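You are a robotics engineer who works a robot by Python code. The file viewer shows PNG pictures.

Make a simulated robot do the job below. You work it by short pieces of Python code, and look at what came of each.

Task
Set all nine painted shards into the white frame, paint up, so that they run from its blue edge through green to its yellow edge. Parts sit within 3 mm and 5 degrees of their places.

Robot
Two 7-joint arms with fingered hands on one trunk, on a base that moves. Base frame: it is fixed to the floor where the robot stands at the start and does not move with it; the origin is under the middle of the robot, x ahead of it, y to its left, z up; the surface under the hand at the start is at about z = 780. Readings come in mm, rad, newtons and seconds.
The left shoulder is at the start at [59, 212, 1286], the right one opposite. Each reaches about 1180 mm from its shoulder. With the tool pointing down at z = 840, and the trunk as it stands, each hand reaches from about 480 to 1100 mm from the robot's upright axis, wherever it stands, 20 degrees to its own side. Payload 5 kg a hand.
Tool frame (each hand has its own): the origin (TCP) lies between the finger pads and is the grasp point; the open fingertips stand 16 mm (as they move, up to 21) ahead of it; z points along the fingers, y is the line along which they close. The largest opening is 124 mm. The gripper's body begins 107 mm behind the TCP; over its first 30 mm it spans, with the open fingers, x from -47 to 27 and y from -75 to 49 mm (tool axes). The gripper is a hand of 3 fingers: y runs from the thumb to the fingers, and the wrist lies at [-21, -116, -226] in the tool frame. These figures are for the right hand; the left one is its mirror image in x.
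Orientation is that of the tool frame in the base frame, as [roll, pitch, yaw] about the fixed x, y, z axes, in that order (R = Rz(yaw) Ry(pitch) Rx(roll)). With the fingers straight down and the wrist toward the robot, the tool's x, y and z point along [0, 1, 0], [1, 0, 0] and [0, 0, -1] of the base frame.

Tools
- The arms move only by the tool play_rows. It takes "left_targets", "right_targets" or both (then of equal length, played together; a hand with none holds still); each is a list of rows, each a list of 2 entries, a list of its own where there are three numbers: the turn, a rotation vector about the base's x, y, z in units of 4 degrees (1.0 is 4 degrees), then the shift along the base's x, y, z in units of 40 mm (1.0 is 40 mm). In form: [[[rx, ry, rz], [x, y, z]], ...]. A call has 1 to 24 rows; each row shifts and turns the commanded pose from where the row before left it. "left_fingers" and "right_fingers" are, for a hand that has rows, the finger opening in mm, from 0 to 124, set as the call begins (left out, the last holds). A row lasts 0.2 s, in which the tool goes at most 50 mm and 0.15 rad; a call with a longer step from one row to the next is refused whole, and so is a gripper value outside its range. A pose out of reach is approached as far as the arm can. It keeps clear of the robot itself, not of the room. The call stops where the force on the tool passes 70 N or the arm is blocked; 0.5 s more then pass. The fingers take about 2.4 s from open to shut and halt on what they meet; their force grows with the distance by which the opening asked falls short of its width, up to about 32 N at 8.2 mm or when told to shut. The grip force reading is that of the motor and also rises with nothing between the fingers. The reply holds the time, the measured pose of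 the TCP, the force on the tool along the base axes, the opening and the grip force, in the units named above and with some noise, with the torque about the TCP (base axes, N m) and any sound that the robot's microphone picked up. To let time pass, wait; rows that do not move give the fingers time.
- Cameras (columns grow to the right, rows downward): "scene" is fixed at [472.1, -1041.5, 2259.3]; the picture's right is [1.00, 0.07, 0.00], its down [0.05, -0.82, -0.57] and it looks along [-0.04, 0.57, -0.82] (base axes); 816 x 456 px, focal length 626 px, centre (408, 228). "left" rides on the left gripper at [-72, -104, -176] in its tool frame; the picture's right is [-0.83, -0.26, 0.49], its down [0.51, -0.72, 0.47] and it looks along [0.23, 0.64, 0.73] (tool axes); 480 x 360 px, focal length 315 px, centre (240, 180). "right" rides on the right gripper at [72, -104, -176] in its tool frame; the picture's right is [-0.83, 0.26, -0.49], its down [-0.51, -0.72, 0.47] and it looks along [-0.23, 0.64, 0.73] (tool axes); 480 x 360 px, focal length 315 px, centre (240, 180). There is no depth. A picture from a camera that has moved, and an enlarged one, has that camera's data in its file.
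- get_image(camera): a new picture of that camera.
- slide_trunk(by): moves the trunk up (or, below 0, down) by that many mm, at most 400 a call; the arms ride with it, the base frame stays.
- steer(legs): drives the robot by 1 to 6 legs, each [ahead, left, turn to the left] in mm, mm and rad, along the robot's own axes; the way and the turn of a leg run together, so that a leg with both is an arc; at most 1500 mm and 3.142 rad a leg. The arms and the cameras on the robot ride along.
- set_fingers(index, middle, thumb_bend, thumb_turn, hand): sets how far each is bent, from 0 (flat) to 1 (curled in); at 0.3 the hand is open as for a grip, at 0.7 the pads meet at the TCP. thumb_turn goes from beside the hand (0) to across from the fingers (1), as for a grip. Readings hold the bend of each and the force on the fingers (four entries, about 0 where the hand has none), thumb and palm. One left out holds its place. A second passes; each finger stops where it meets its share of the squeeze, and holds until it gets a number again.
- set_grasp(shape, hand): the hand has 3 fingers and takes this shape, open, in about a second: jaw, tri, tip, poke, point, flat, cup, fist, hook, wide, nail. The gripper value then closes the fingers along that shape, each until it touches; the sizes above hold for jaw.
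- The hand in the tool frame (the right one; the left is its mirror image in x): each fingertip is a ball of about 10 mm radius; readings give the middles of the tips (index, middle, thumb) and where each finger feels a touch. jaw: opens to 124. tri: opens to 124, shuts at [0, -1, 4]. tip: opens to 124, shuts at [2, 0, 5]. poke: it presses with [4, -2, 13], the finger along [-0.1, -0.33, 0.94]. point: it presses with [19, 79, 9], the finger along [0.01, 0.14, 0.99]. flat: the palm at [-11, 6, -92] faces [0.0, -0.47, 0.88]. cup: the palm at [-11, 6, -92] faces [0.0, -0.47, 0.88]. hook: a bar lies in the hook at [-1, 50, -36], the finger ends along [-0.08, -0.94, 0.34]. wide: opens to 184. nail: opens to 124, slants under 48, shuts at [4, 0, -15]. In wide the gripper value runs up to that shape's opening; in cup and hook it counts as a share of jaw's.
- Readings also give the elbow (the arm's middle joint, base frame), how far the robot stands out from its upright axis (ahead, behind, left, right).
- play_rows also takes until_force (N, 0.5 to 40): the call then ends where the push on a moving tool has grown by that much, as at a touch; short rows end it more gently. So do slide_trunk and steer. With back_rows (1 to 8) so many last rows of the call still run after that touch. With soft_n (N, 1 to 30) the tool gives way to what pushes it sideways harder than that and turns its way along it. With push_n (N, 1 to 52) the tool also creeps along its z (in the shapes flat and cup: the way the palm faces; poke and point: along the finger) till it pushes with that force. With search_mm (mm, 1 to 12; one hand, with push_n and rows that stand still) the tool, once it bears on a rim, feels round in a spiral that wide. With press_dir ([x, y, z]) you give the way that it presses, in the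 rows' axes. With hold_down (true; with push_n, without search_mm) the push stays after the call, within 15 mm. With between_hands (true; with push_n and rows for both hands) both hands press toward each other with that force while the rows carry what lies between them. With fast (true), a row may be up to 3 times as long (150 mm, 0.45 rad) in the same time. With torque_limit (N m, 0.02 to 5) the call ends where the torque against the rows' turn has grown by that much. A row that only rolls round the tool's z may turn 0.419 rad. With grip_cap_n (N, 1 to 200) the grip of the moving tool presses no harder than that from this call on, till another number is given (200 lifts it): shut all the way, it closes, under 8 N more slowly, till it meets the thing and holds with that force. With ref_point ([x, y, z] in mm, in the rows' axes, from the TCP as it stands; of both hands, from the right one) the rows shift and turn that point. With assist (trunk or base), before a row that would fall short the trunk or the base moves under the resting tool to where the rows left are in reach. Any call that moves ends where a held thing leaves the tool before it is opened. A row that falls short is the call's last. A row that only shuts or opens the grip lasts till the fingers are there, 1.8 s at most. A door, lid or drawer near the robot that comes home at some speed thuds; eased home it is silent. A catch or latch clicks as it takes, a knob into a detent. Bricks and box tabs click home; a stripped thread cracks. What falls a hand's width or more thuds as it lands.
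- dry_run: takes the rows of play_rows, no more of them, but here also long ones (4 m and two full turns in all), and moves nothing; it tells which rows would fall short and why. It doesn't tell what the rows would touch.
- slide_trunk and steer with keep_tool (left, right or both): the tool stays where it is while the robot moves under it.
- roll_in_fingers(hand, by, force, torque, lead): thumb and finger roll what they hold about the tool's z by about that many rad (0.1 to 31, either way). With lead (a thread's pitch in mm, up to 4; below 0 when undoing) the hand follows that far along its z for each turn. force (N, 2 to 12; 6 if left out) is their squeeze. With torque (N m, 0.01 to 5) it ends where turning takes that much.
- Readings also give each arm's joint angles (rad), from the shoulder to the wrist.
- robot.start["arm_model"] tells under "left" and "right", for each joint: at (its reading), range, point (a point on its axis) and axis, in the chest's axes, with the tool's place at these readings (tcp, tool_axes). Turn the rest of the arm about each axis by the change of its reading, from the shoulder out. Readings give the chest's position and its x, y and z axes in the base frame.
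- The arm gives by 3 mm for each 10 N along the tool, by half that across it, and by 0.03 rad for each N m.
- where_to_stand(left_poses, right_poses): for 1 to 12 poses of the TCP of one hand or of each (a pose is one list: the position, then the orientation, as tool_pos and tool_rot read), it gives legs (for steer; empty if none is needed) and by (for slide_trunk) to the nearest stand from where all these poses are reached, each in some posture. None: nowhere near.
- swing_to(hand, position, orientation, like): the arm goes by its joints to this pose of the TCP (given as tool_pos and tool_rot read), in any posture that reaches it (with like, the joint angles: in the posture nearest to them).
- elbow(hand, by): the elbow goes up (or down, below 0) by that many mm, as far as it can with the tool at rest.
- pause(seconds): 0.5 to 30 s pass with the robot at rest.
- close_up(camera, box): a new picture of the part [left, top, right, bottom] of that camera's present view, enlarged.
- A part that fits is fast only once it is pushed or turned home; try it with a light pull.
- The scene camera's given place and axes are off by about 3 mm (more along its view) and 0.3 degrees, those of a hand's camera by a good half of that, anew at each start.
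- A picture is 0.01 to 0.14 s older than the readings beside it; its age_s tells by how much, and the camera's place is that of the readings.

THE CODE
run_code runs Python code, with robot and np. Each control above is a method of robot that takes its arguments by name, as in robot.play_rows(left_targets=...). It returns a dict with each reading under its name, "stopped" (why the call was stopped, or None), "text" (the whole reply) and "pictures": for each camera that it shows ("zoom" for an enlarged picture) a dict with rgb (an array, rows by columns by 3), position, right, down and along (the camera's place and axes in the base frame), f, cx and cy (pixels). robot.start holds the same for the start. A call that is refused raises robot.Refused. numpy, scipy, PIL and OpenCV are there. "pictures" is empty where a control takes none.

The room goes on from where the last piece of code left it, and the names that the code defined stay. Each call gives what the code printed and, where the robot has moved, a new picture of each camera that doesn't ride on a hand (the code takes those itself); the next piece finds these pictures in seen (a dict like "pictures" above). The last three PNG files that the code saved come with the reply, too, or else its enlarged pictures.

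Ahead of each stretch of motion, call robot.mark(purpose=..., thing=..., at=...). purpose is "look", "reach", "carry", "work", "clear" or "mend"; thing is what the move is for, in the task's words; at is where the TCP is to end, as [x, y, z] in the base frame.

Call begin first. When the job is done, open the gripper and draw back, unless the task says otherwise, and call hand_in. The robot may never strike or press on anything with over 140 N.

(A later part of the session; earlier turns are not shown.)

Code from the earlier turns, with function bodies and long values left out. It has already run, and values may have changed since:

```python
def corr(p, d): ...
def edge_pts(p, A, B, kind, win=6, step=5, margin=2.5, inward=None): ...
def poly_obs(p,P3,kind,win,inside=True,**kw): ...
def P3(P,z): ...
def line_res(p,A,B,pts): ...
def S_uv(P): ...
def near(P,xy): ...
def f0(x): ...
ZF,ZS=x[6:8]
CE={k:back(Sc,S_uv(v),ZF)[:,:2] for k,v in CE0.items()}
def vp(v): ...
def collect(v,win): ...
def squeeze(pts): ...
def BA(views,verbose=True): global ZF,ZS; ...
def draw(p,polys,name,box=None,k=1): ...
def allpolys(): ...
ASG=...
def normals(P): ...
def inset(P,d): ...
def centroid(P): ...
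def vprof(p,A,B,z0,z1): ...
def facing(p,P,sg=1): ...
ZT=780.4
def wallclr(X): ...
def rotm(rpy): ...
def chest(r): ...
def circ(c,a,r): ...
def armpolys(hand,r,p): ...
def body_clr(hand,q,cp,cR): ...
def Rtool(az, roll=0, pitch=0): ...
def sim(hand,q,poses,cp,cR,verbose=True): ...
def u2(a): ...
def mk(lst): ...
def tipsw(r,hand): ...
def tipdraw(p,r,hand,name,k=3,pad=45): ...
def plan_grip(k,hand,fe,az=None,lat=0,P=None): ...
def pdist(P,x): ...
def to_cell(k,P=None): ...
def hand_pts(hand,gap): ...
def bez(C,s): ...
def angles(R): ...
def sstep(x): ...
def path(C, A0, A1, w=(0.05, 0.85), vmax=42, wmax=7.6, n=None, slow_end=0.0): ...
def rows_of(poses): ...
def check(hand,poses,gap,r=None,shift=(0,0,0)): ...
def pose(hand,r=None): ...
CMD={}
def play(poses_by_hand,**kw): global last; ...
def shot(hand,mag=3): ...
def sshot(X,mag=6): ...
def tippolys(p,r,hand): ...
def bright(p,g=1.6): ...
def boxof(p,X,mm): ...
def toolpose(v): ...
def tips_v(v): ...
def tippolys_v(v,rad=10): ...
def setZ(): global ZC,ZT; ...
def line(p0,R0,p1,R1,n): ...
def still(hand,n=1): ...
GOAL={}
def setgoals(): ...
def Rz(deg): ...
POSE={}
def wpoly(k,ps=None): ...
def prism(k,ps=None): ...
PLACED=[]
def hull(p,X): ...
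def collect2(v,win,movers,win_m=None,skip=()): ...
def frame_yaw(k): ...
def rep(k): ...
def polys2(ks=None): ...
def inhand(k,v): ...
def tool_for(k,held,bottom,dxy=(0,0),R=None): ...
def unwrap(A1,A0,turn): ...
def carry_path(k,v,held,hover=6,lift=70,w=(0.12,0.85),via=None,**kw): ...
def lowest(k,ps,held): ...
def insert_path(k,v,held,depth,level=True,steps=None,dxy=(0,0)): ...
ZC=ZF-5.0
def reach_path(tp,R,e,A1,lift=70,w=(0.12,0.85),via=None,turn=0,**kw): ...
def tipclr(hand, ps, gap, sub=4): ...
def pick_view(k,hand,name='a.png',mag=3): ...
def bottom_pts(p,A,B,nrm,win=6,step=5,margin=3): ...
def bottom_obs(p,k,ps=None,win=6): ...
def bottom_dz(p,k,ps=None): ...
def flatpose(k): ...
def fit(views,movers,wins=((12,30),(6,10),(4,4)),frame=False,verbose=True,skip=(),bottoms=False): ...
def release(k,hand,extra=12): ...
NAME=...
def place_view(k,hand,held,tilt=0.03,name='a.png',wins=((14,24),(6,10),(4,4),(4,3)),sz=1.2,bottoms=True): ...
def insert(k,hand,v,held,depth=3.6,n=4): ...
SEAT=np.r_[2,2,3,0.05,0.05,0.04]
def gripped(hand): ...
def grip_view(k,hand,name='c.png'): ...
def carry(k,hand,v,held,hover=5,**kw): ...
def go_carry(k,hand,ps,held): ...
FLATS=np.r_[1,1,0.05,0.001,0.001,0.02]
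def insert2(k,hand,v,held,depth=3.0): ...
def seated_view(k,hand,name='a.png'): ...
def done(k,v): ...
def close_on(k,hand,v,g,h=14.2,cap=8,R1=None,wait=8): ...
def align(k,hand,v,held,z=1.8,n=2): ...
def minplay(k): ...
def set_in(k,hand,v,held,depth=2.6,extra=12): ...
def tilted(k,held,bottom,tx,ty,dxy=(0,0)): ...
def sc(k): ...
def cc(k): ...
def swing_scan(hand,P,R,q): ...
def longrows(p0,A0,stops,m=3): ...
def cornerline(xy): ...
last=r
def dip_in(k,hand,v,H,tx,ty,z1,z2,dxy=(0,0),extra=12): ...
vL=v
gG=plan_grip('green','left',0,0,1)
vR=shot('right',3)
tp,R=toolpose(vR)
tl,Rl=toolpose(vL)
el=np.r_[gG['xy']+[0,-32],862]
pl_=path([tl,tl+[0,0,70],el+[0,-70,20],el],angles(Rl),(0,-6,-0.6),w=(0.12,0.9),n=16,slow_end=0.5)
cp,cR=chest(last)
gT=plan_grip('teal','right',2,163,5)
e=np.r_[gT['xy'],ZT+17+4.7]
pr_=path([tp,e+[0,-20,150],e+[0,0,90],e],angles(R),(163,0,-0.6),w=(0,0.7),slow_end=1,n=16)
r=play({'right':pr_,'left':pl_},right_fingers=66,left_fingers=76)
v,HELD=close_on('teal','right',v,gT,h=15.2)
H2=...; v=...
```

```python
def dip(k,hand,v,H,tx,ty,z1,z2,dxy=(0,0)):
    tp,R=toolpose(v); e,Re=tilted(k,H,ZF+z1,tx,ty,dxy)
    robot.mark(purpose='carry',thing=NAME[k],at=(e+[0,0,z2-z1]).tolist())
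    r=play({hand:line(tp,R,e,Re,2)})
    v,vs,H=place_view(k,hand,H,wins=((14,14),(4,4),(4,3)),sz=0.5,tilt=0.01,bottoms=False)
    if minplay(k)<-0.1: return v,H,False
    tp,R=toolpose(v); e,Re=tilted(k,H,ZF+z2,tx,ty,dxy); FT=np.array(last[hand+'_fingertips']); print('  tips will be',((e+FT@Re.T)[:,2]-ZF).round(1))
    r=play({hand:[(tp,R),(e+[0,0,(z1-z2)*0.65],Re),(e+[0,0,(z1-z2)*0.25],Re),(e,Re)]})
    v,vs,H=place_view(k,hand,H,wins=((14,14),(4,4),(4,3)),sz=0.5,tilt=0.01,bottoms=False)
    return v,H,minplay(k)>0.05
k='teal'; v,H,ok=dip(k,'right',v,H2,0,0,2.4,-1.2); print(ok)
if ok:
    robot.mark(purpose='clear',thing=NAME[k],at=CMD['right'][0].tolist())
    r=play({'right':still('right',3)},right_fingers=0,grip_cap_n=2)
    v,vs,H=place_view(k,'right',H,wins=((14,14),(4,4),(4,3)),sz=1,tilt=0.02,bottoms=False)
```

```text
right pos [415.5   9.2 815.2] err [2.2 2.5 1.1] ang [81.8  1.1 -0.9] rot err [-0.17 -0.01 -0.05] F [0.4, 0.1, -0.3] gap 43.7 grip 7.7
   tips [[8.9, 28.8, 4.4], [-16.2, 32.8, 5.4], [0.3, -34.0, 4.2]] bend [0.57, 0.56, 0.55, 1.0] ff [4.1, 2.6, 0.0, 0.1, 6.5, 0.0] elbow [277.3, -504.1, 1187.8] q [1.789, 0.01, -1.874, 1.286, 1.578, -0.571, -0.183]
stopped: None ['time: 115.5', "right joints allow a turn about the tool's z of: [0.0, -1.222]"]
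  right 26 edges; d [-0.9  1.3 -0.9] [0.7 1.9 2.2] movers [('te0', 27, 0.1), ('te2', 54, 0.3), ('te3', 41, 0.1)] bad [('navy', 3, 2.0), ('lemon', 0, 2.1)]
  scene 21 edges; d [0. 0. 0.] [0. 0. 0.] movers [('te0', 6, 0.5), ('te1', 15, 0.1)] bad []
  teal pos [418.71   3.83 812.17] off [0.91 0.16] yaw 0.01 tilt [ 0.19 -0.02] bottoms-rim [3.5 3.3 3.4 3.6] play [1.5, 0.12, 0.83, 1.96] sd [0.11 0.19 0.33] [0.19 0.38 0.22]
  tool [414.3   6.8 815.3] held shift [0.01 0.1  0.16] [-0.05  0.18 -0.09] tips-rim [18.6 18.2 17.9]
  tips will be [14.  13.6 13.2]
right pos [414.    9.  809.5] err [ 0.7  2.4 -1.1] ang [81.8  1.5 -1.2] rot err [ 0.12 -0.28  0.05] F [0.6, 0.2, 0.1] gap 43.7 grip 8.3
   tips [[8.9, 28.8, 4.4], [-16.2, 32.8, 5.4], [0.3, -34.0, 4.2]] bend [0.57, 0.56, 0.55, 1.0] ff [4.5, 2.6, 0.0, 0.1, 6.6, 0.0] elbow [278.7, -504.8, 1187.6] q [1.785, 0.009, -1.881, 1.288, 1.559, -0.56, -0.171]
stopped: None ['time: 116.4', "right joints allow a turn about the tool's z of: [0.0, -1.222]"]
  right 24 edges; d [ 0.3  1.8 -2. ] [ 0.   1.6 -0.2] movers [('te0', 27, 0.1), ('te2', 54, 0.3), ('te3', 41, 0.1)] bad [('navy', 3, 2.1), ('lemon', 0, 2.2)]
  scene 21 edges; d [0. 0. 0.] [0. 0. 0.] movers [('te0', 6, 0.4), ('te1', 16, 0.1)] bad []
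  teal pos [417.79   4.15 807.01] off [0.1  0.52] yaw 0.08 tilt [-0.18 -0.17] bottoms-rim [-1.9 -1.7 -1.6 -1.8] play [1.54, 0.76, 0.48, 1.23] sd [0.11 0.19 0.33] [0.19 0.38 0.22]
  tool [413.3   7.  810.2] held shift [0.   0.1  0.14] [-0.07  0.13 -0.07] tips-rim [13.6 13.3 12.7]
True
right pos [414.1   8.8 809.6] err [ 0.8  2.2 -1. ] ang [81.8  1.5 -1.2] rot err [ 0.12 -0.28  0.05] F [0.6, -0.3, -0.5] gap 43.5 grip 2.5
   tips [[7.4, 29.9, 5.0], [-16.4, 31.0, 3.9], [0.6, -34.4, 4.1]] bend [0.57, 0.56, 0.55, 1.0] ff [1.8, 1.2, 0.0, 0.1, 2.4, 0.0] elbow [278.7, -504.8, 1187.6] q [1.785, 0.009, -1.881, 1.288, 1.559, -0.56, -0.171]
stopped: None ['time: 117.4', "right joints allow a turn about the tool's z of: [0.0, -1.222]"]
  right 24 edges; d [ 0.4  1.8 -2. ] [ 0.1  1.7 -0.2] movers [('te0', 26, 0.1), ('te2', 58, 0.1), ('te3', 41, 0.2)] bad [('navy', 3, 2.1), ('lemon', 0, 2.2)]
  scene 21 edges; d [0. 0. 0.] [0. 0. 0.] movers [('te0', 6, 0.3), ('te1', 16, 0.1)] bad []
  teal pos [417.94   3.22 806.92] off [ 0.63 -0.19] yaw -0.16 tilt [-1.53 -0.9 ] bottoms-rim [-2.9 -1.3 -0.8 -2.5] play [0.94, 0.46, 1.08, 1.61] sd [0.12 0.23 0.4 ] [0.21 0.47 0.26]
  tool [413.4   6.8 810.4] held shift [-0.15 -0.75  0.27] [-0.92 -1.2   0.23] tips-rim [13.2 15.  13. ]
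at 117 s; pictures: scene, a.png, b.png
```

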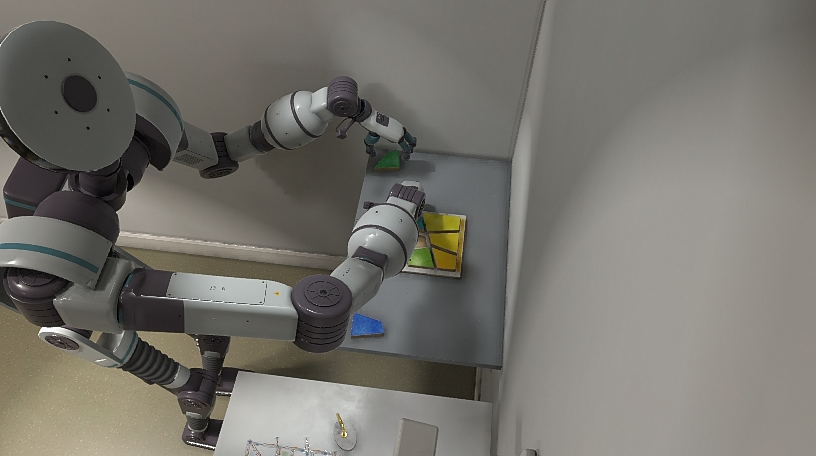

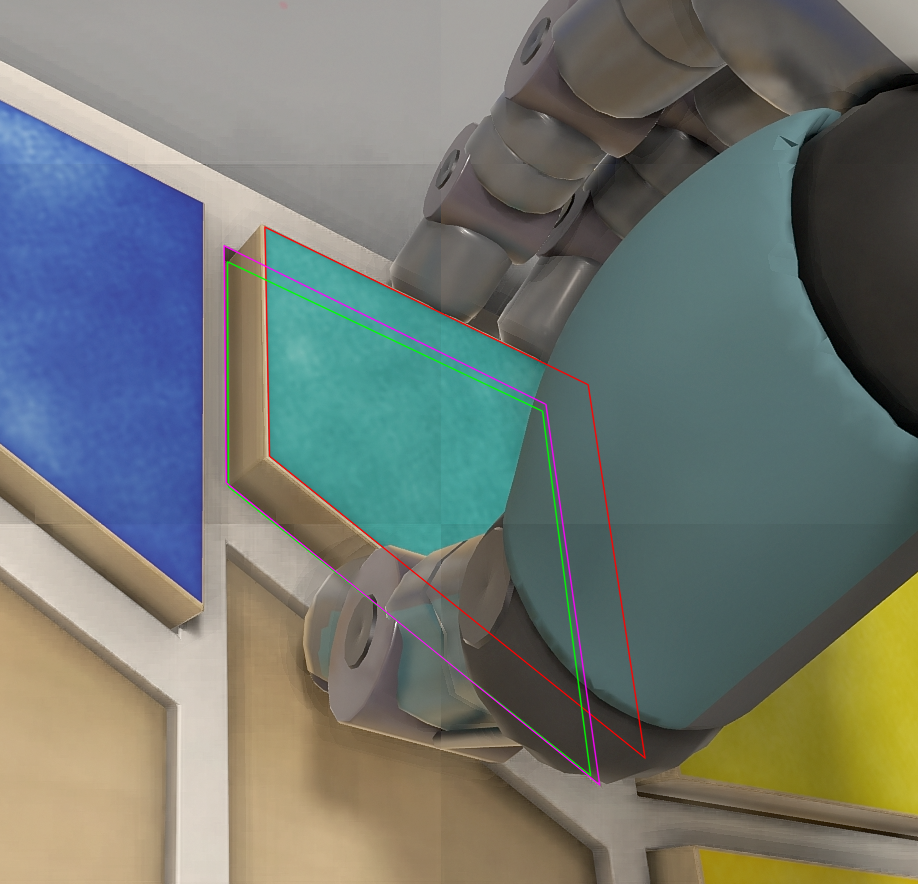

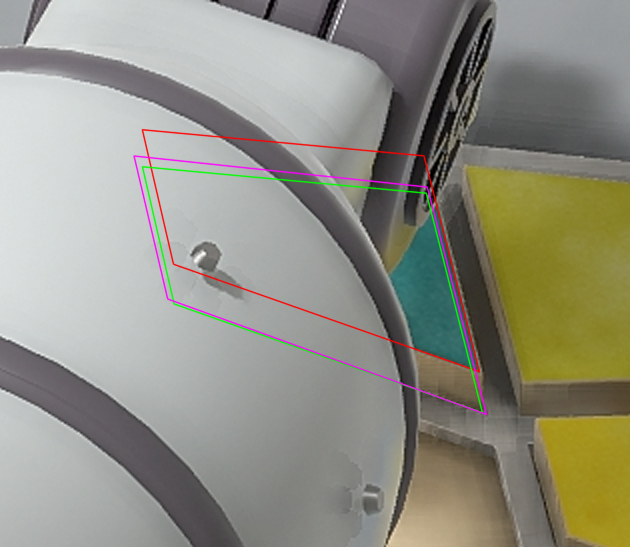

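```python
v=release(k,'right',12); ok=(prism(k)[4:,2]-ZF).max()<-3.5
if ok: done(k,v)
print(ok)
gB=plan_grip('blue','right',3,186,1); print(gB)
tp,R=toolpose(v); ps=reach_path(tp,R,np.r_[gB['xy'],ZT+17+4.7],(186,0.5,-0.6),lift=70,wmax=7.8); check('right',ps,96); print(tipclr('right',ps,96))
print(robot.dry_run(right_targets=rows_of(ps))['text'])
```

```text
right pos [414.    8.9 809.5] err [ 0.7  2.3 -1.1] ang [81.8  1.5 -1.2] rot err [ 0.12 -0.28  0.05] F [-0.4, -0.1, 0.0] gap 53.6 grip 0.1
   tips [[7.9, 36.4, 5.1], [-15.9, 37.3, 5.7], [0.0, -39.7, 4.3]] bend [0.52, 0.52, 0.53, 1.0] ff [0.1, 0.0, 0.1, 0.1, 0.1, 0.0] elbow [278.7, -504.8, 1187.6] q [1.785, 0.009, -1.883, 1.288, 1.559, -0.56, -0.169]
stopped: None ['time: 118.6', "right joints allow a turn about the tool's z of: [0.0, -1.222]"]
  right 24 edges; d [ 0.4  1.8 -2.1] [ 0.2  1.5 -0.3] movers [('te0', 32, 0.1), ('te2', 61, 0.3), ('te3', 41, 0.1)] bad [('navy', 0, 1.4), ('navy', 3, 2.1), ('lemon', 0, 2.4)]
  scene 21 edges; d [0. 0. 0.] [0. 0. 0.] movers [('te0', 6, 0.4), ('te1', 17, 0.1)] bad []
  teal pos [418.54   3.07 803.65] off [ 0.73 -0.54] yaw 0.26 tilt [ 0.29 -0.24] bottoms-rim [-5.  -5.5 -5.1 -4.8] play [0.68, 0.26, 1.42, 1.44] sd [0.13 0.27 0.49] [0.24 0.52 0.29]
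  frame moved [0.02 0.01] 0.04
  right 24 edges; d [ 0.4  1.8 -2.1] [ 0.2  1.5 -0.3] movers [('te0', 32, 0.2), ('te2', 61, 0.6), ('te3', 40, 0.1)] bad [('navy', 0, 1.4), ('navy', 3, 2.1), ('lemon', 0, 2.4)]
  scene 21 edges; d [0. 0. 0.] [0. 0. 0.] movers [('te0', 6, 0.3), ('te1', 17, 0.2)] bad []
  teal pos [418.55   3.01 803.75] off [ 0.83 -0.66] yaw 0.09 tilt [ 0.   -0.02] bottoms-rim [-5. -5. -5. -5.] play [0.67, 0.35, 1.62, 1.62] sd [0.06 0.06 0.05] [0.05 0.06 0.11]
True
{'k': 'blue', 'hand': 'right', 'az': 186, 'xy': array([ 328.28252008, -335.93425488]), 'gap': np.float64(79.40663952295023), 'ys': array([ 49.70331976,  47.35140783, -49.70331976]), 'margins': [(50, 18), (26, 41), (19, 15)]}
right rows 21 max step 32.7 7.1 err 0 {'el': 324, 'bul': 190, 'wr': 151, 'cam': 200, 'hand': 191} elbow [ 249. -676. 1168.] [ 1.73  0.37 -1.78  1.49  1.93 -1.6  -2.16]
{'blue': 8.1, 'frame': 4.9}
every row is in reach
right fingertips at the last pose, as now bent (base frame): [[293.0, -345.0, 797.0], [291.0, -322.0, 797.0], [368.0, -330.0, 797.0]]
at 119 s; pictures: scene, a.png, b.png
```

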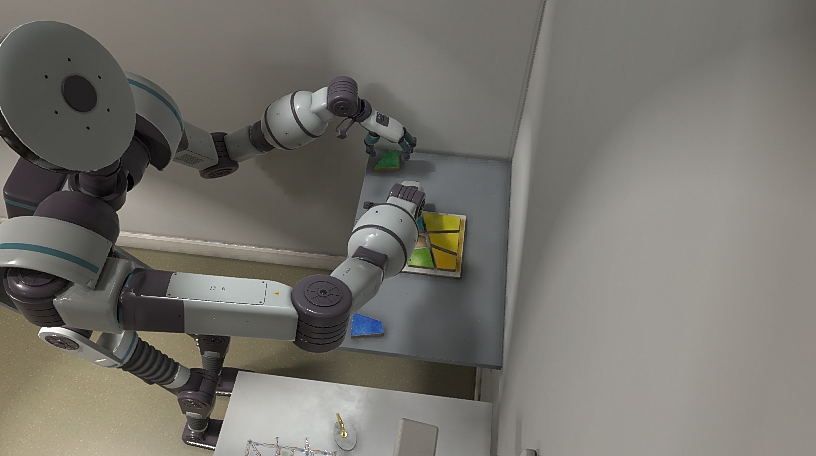

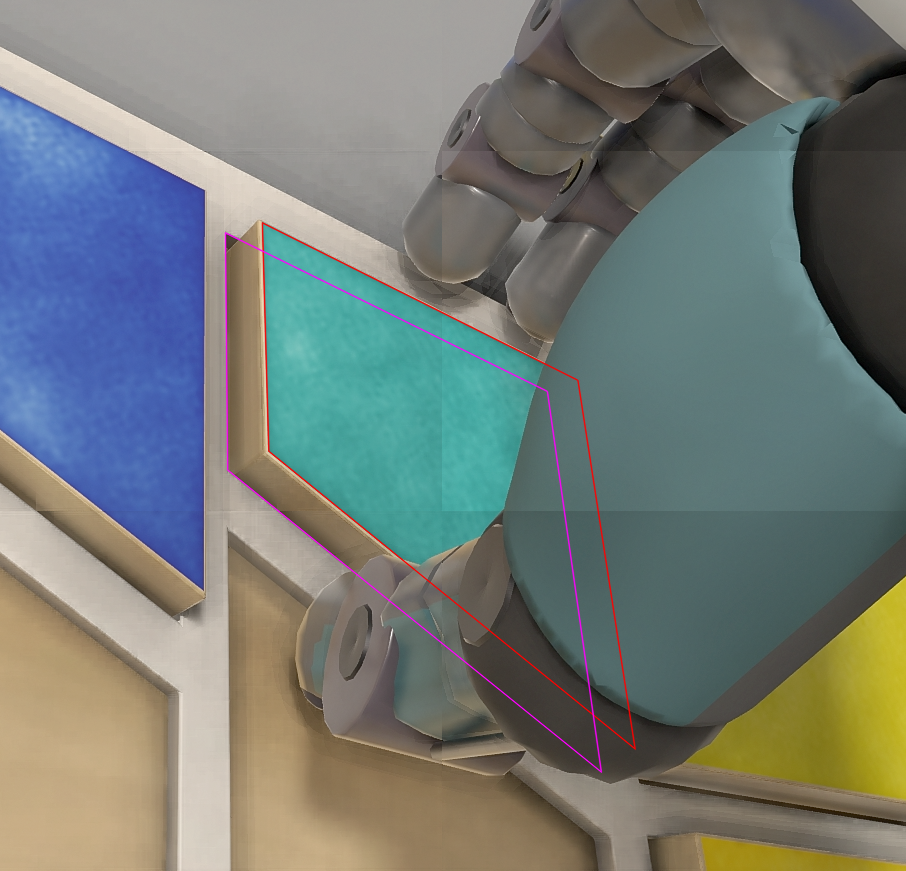

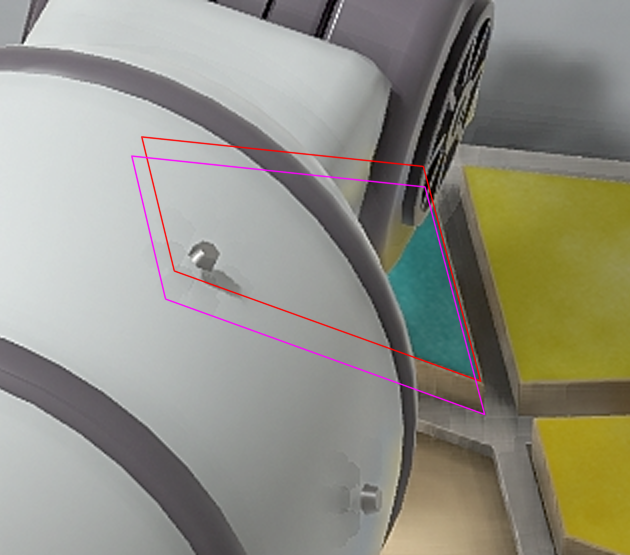

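```python
robot.mark(purpose='reach',thing=NAME['blue'],at=ps[-1][0].tolist())
r=play({'right':ps},right_fingers=96,grip_cap_n=8)
v=pick_view('blue','right')
```

```text
right pos [ 329.3 -333.   801.9] err [1.  2.9 0.3] ang [-174.2    0.3   -0.5] rot err [-0.14 -0.12 -0.17] F [0.1, 0.0, 0.5] gap 99.0 grip 0.1
   tips [[7.8, 56.9, 4.8], [-15.7, 57.0, 5.0], [-0.8, -58.7, 3.6]] bend [0.39, 0.39, 0.37, 0.99] ff [0.1, 0.0, 0.0, 0.0, 0.0, 0.0] elbow [251.7, -671.5, 1163.7] q [1.719, 0.368, -1.777, 1.487, 1.922, -1.604, -2.152]
stopped: None ['time: 123.2', "right joints allow a turn about the tool's z of: [4.712, -1.222]"]
  right 7 edges; d [-0.6 -0.2 -0.6] [-0.4 -0.5  0.8] movers [('bl0', 66, 0.0), ('bl1', 25, 0.0), ('bl3', 36, 0.1)] bad []
  scene 0 edges; d [0. 0. 0.] [0. 0. 0.] movers [] bad []
  blue pos [ 324.69 -335.14  796.05] off [ -19.28 -278.93] yaw 3.86 tilt [-0.01 -0.  ] bottoms-rim [-12.7 -12.7 -12.7 -12.7] play [-277.36, 91.22, 268.25, -3.17] sd [0.21 0.22 0.05] [0.06 0.06 0.12]
  tool [ 329.  -333.4  801.6] [-174.2    0.4   -0.5] tips above table [17.4 17.3 17.6]
at 123 s; pictures: scene, a.png
```

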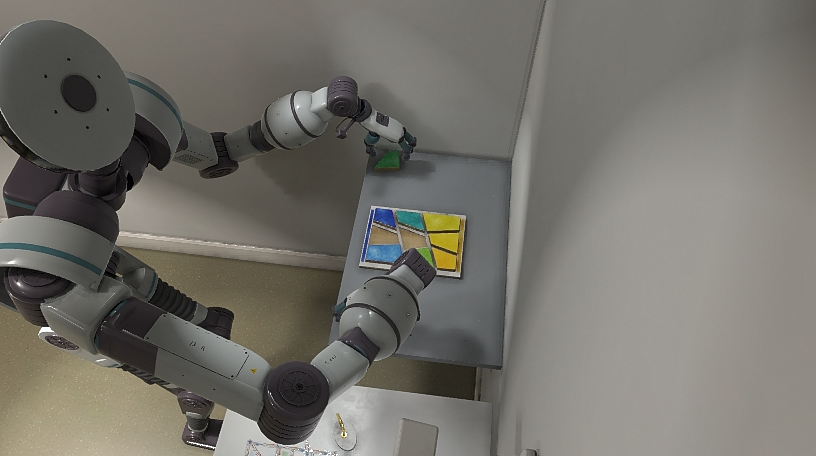

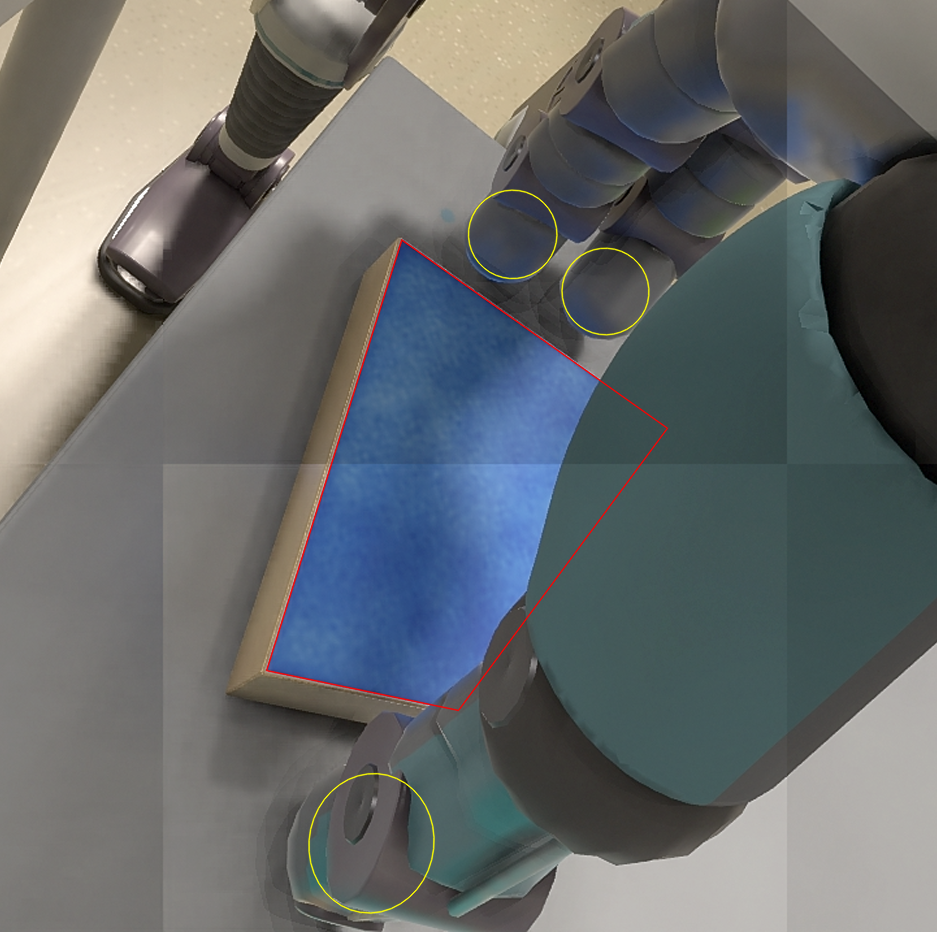

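```python
v,HELD=close_on('blue','right',v,gB,h=15.2,wait=9)
if gripped('right'):
    ps=carry('blue','right',v,HELD,hover=6,lift=78,vmax=36)
    v,vs,H2=go_carry('blue','right',ps,HELD)
```

```text
correction [-0.7 -2.5 -2.1]
right pos [ 328.9 -336.9  798.1] err [ 0.6 -1.  -1.5] ang [-174.2    0.3   -0.4] rot err [-0.02 -0.07  0.02] F [-0.3, -1.0, 0.8] gap 73.4 grip 8.2
   tips [[8.6, 41.9, 4.4], [-16.1, 40.2, 4.9], [-0.3, -53.2, 4.9]] bend [0.49, 0.51, 0.43, 0.99] ff [4.1, 2.8, 0.1, 0.0, 6.7, 0.1] elbow [248.8, -674.5, 1167.5] q [1.717, 0.372, -1.778, 1.489, 1.918, -1.602, -2.154]
stopped: None ['time: 125.3', "right joints allow a turn about the tool's z of: [4.712, -1.222]"]
  right 7 edges; d [-0.3  0.5  0.2] [-0.7 -0.4  0. ] movers [('bl0', 90, 0.0), ('bl1', 20, 0.1), ('bl3', 37, 0.1)] bad []
  scene 0 edges; d [0. 0. 0.] [0. 0. 0.] movers [] bad []
  blue pos [ 330.15 -335.13  796.15] off [ -13.82 -279.26] yaw 1.82 tilt [0.08 0.58] bottoms-rim [-12.2 -12.5 -12.8 -12.9] play [-276.71, 87.09, 267.7, 3.49] sd [0.46 0.47 0.68] [0.37 0.43 0.17]
  held [ 0.1 -1.3  3.1] tips above table [15.3 14.9 14.1] touch [[10.1, 34.8, 4.4], [-14.6, 31.9, 5.5], [2.0, -45.6, 4.5]]
right rows 13 max step 32.7 0.3 err 0 {'el': 326, 'bul': 204, 'wr': 177, 'cam': 205, 'hand': 270} elbow [ 249. -405. 1155.] [ 1.69 -0.2  -1.73  0.91  1.99 -1.65 -2.12]
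[(334, -334, 779), (334, -334, 788), (335, -323, 813), (336, -295, 830), (338, -264, 839), (339, -232, 844), (341, -199, 847), (343, -167, 847), (344, -134, 845), (346, -102, 840), (347, -74, 830), (348, -59, 815), (348, -55, 802), (348, -55, 798)]
every row is in reach
right pos [341.2 -56.1 818.8] err [-1.4 -0.2  0.9] ang [-176.     0.7   -0.3] rot err [-0.28  0.01 -0.02] F [0.1, 0.6, -0.2] gap 73.2 grip 8.2
   tips [[8.6, 41.9, 4.4], [-16.1, 40.2, 4.9], [-0.3, -53.2, 4.9]] bend [0.49, 0.51, 0.43, 0.99] ff [4.2, 2.7, 0.0, 0.0, 6.8, 0.1] elbow [247.9, -408.2, 1142.7] q [1.653, -0.195, -1.663, 0.909, 1.915, -1.682, -2.105]
stopped: None ['time: 128.3', "right joints allow a turn about the tool's z of: [4.712, -1.047]"]
[[9.8, 35.1, 4.9], [-15.1, 31.5, 5.6], [0.8, -45.1, 3.8]]
  right 21 edges; d [-2.2  1.  -1.2] [3.1 0.3 1.4] movers [('bl0', 90, 0.0), ('bl1', 19, 0.0), ('bl3', 36, 0.0), ('blB0', 88, 0.1), ('blB1', 21, 0.0)] bad [('sky', 1, 3.4), ('lime', 0, 1.8)]
  scene 23 edges; d [0. 0. 0.] [0. 0. 0.] movers [] bad []
  blue pos [343.89 -57.84 816.3 ] off [-0.05 -2.07] yaw 0.01 tilt [0.03 0.39] bottoms-rim [7.8 7.7 7.4 7.3] play [-1.01, 1.64, 3.01, 1.12] sd [0.14 0.08 0.28] [0.2  0.18 0.09]
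  tool [342.5 -57.7 819.2] held shift [ 0.13 -0.12 -0.24] [0.23 0.28 0.04] tips-rim [22.5 22.4 21.2]
at 128 s; pictures: scene, c.png, a.png, b.png
```

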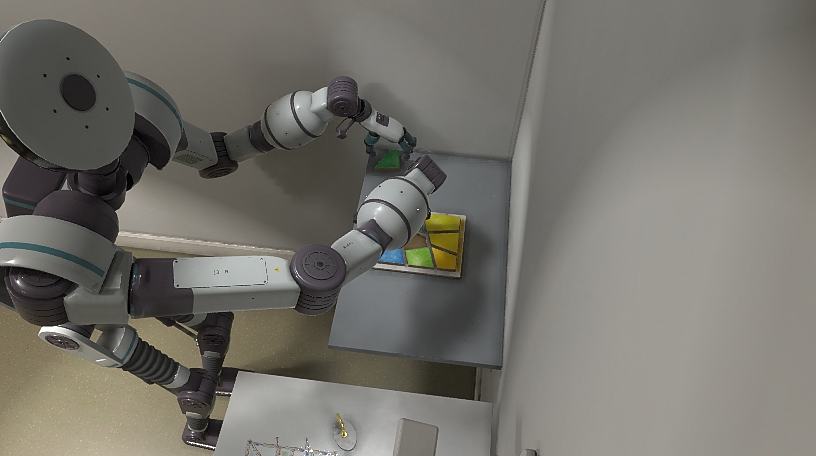

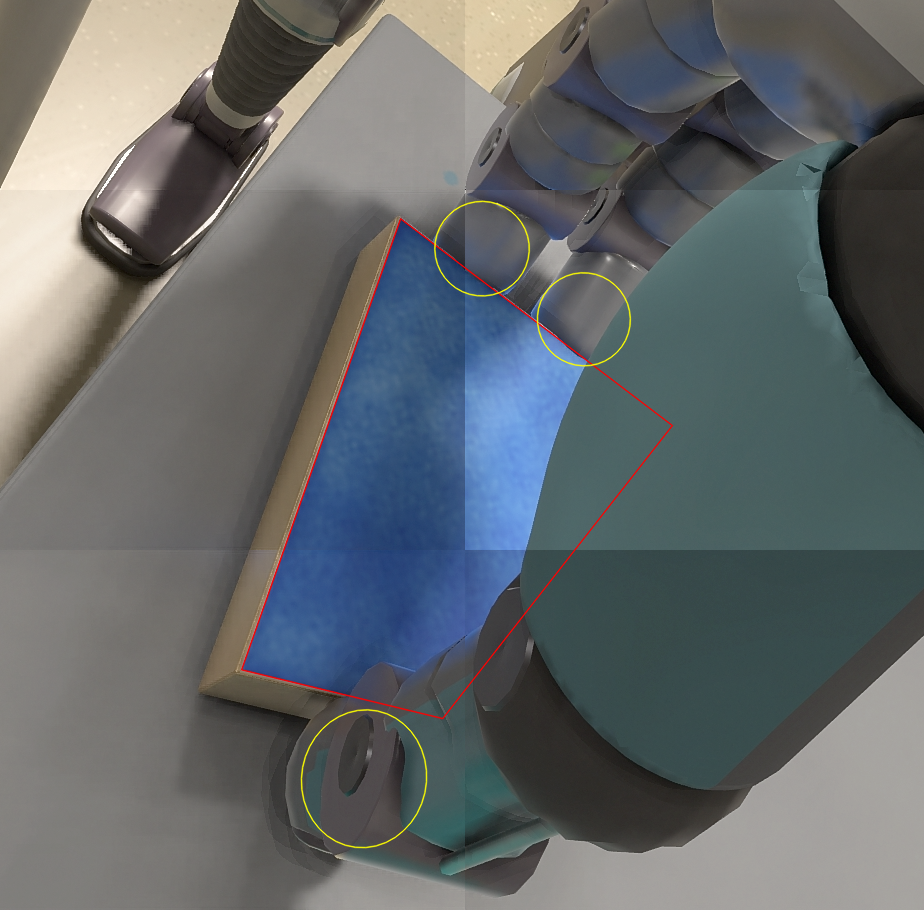

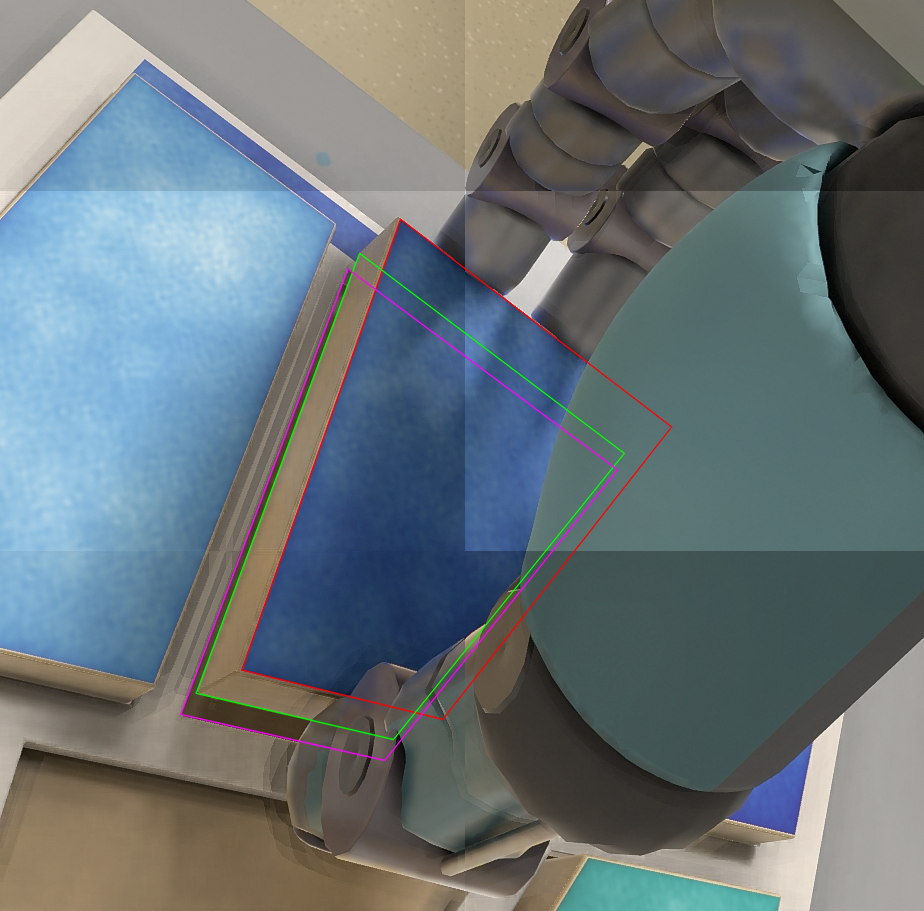

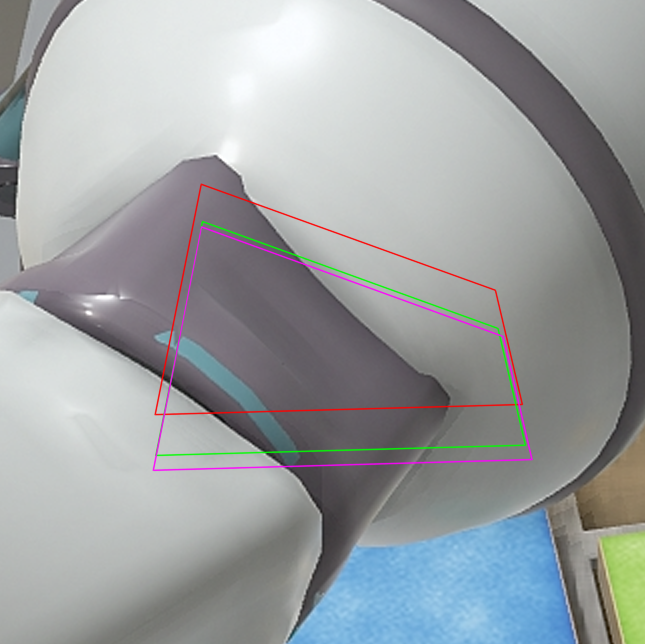

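```python
k='blue'; v,H,ok=dip('blue','right',v,H2,0,0,2.4,-1.0); print(ok)
```

```text
right pos [342.7 -54.8 812.6] err [ 0.2  1.  -1.5] ang [-175.9    1.3   -0.5] rot err [ 0.02 -0.02 -0.01] F [0.2, 0.1, -0.4] gap 73.2 grip 7.3
   tips [[8.6, 41.9, 4.4], [-16.1, 40.2, 4.9], [-0.3, -53.2, 4.9]] bend [0.49, 0.51, 0.43, 0.99] ff [4.2, 2.9, 0.1, 0.0, 6.7, 0.0] elbow [243.2, -403.3, 1139.4] q [1.644, -0.199, -1.662, 0.897, 1.909, -1.677, -2.119]
stopped: None ['time: 129.0', "right joints allow a turn about the tool's z of: [4.712, -1.047]"]
  right 18 edges; d [-0.8  0.6 -2.5] [3.2 0.6 0.3] movers [('bl0', 90, 0.0), ('bl1', 19, 0.0), ('bl3', 35, 0.0)] bad [('sky', 0, 1.3), ('sky', 1, 3.4), ('lime', 0, 2.0)]
  scene 24 edges; d [0. 0. 0.] [0. 0. 0.] movers [] bad []
  blue pos [344.5  -56.07 810.39] off [ 0.54 -0.13] yaw 0.03 tilt [ 0.07 -0.2 ] bottoms-rim [1.6 1.5 1.6 1.8] play [0.84, 0.55, 0.97, 1.58] sd [0.24 0.13 0.43] [0.32 0.27 0.13]
  tool [343.1 -56.  813.3] held shift [-0.02  0.04  0.  ] [-0.03 -0.11 -0.01] tips-rim [16.5 16.6 15.3]
  tips will be [13.9 13.8 12.7]
right pos [341.9 -53.4 809.5] err [-0.6  2.4 -1.2] ang [-175.9    1.3   -0.5] rot err [0.13 0.02 0.  ] F [-0.3, 0.5, 0.6] gap 73.2 grip 8.2
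   tips [[8.6, 41.9, 4.4], [-16.1, 40.2, 4.9], [-0.3, -53.2, 4.9]] bend [0.49, 0.51, 0.43, 0.99] ff [4.1, 2.8, 0.1, 0.0, 6.7, 0.0] elbow [241.6, -404.0, 1137.7] q [1.642, -0.201, -1.662, 0.894, 1.908, -1.676, -2.121]
stopped: None ['time: 130.1', "right joints allow a turn about the tool's z of: [4.712, -1.047]"]
  right 18 edges; d [-1.2  0.6 -2. ] [3.9 0.  2. ] movers [('bl0', 90, 0.0), ('bl1', 19, 0.0), ('bl3', 35, 0.0)] bad [('sky', 0, 1.3), ('sky', 1, 3.5), ('lime', 0, 1.9)]
  scene 24 edges; d [0. 0. 0.] [0. 0. 0.] movers [] bad []
  blue pos [344.52 -56.06 808.08] off [ 0.58 -0.11] yaw 0.01 tilt [-0.   -0.23] bottoms-rim [-0.8 -0.7 -0.6 -0.5] play [0.87, 0.51, 0.96, 1.63] sd [0.24 0.13 0.43] [0.32 0.27 0.13]
  tool [343.1 -56.  811. ] held shift [-0.   -0.01 -0.03] [ 0.03 -0.02 -0.01] tips-rim [14.1 14.2 13. ]
True
at 130 s; pictures: scene, a.png, b.png
```

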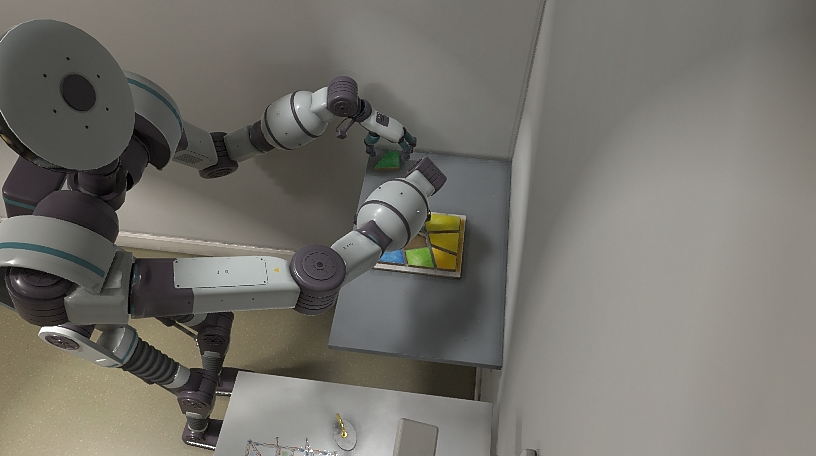

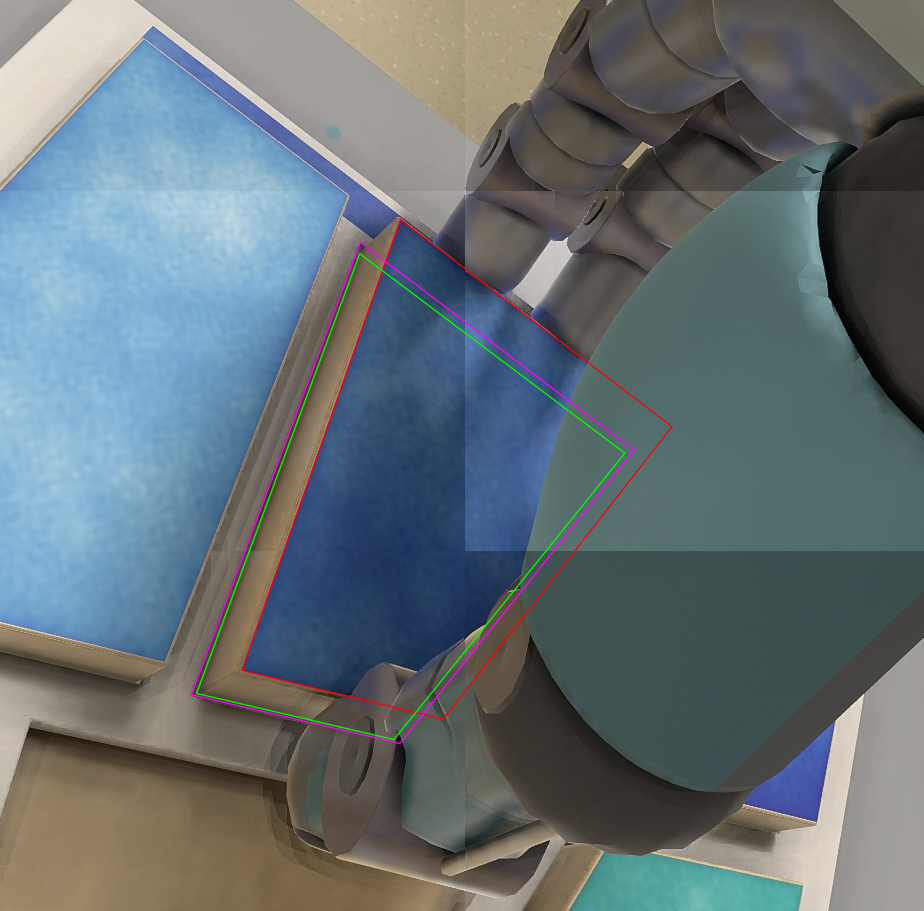

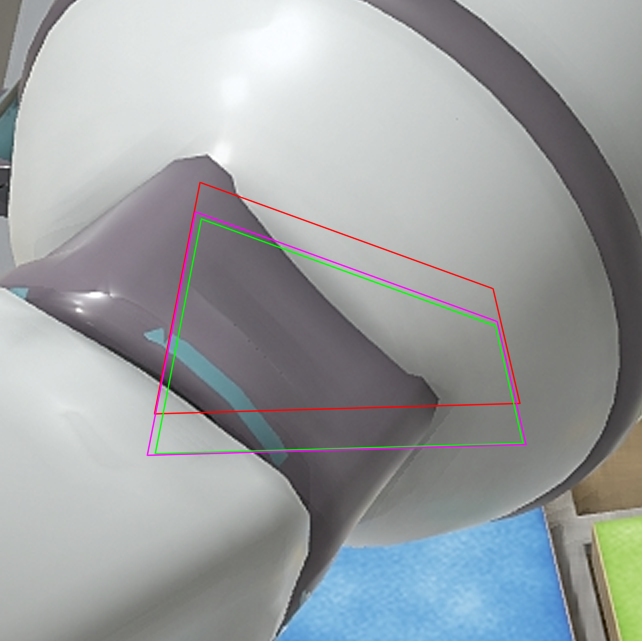

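```python
v=release('blue','right',12)
print((prism('blue')[4:,2]-ZF).round(1))
```

```text
right pos [341.9 -53.4 809.6] err [-0.6  2.4 -1.1] ang [-176.     1.3   -0.2] rot err [ 0.2  -0.26 -0.06] F [0.3, -0.7, -0.5] gap 85.9 grip 0.0
   tips [[8.8, 52.7, 5.1], [-15.5, 51.6, 4.4], [0.5, -55.4, 4.3]] bend [0.43, 0.43, 0.41, 0.99] ff [0.0, 0.1, 0.0, 0.0, 0.0, 0.1] elbow [241.6, -404.0, 1137.7] q [1.642, -0.201, -1.662, 0.894, 1.908, -1.676, -2.121]
stopped: None ['time: 131.6', "right joints allow a turn about the tool's z of: [4.712, -1.047]"]
  right 19 edges; d [-1.3  0.5 -1.9] [3.  0.  1.4] movers [('bl0', 90, 0.1), ('bl1', 24, 2.6), ('bl2', 12, 3.2), ('bl3', 47, 0.2)] bad [('sky', 1, 3.6), ('sky', 3, 1.5), ('lime', 0, 1.8)]
  scene 24 edges; d [0. 0. 0.] [0. 0. 0.] movers [] bad []
  blue pos [339.41 -54.48 794.31] off [-6.47  0.76] yaw 2.00 tilt [6.21 2.81] bottoms-rim [ -9.  -18.8 -19.2 -12.4] play [0.94, 6.18, 1.64, -6.63] sd [0.23 0.17 0.44] [0.32 0.34 0.1 ]
  frame moved [0.16 0.04] 0.02
[ -9.  -18.8 -19.2 -12.4]
at 132 s; pictures: scene, a.png, b.png
```

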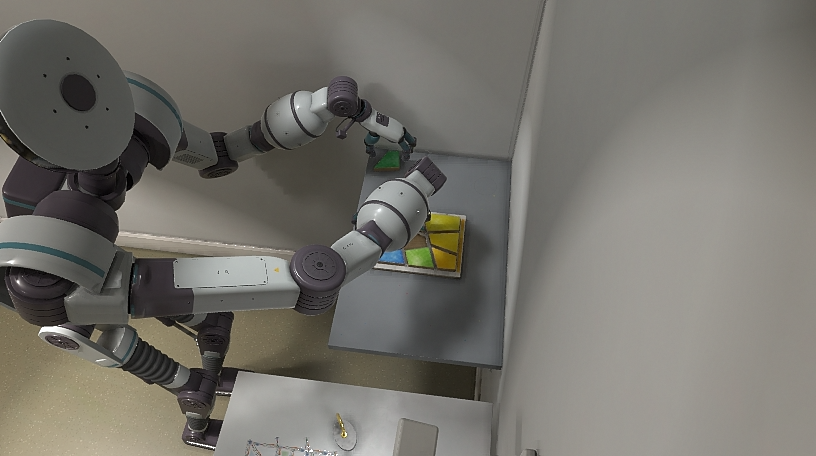

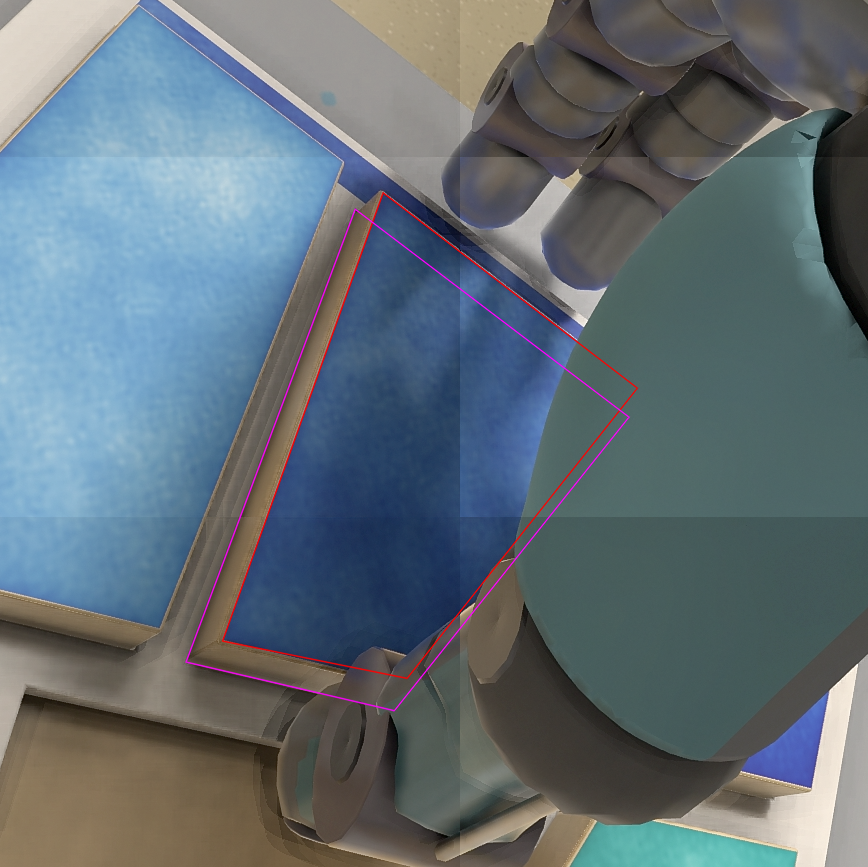

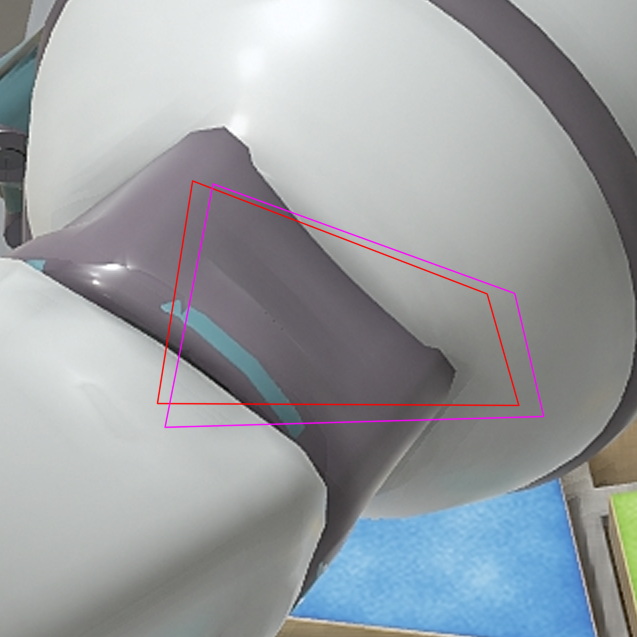

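```python
print(SEAT,FLATS)
k='blue'
POSE[k]=(np.r_[GOAL[k],ZC+16.15],Rz(frame_yaw(k)))
fit([v],{k:np.r_[1,1,0.05,0.001,0.001,0.02]},wins=((6,6),(4,3),(3,2)))
p=vp(v); draw(bright(p,1.5),polys2([k])+[(P3(CE[ASG[k]],ZF),(255,0,255))],'a.png',boxof(p,POSE[k][0],70),1.3)
```

```text
[2.   2.   3.   0.05 0.05 0.04] [1.    1.    0.05  0.001 0.001 0.02 ]
  right 17 edges; d [-1.3  0.6 -1.9] [3.  0.1 1.3] movers [('bl0', 90, 0.1), ('bl1', 23, 0.2), ('bl3', 47, 0.3)] bad [('sky', 3, 1.7), ('lime', 0, 1.6)]
  blue pos [344.33 -56.55 803.76] off [ 0.23 -0.68] yaw 0.07 tilt [ 0.03 -0.  ] bottoms-rim [-5. -5. -5. -5.] play [0.29, 0.97, 1.58, 1.28] sd [0.05 0.05 0.05] [0.06 0.05 0.09]
at 132 s; pictures: a.png
```

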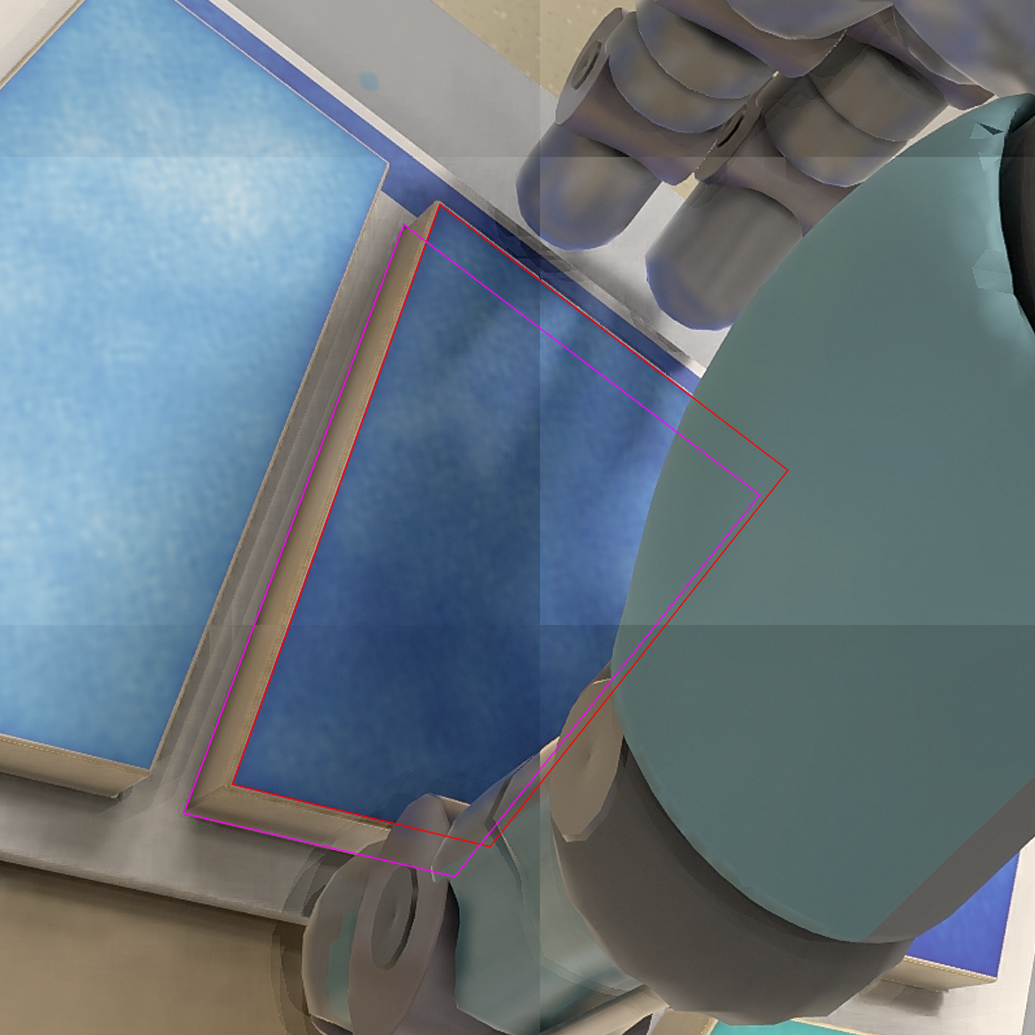

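```python
PLACED.append('blue') if 'blue' not in PLACED else None
tp,R=pose('right',last); A0=angles(R); A0[0]+=360 if A0[0]<0 else 0
e=np.array([430,-420,1000.])
ps=path([tp,tp+[0,0,50],tp+[0,0,90],tp+[10,-90,150],e],A0,np.array([150,0,0.]),w=(0.2,1.0))
check('right',ps,86)
for p,Rr in ps: print(p.round(),angles(Rr).round())
print(robot.dry_run(right_targets=rows_of(ps))['text'].split('\n')[0])
```

```text
right rows 14 max step 40.8 4.0 err 0 {'el': 326, 'bul': 157, 'wr': 71, 'cam': 156, 'hand': 155} elbow [ 221. -766. 1233.] [ 1.83  0.58 -1.49  1.43  2.09 -1.69 -1.74]
[342. -53. 810.] [-176.    1.   -0.]
[342. -53. 821.] [-176.    1.   -0.]
[343. -58. 855.] [-176.    1.   -0.]
[346. -80. 889.] [-176.    1.   -0.]
[ 352. -111.  913.] [-178.    1.   -0.]
[ 359. -143.  930.] [179.   1.  -0.]
[ 367. -176.  944.] [175.   1.  -0.]
[ 374. -209.  955.] [171.   1.  -0.]
[ 383. -242.  965.] [167.   1.  -0.]
[ 391. -275.  973.] [163.   1.  -0.]
[ 400. -309.  980.] [160.   0.  -0.]
[ 409. -343.  987.] [156.   0.  -0.]
[ 418. -379.  994.] [153.   0.  -0.]
[ 427. -409.  998.] [151.   0.  -0.]
[ 430. -420. 1000.] [150.   0.   0.]
every row is in reach
at 132 s; pictures: scene
```

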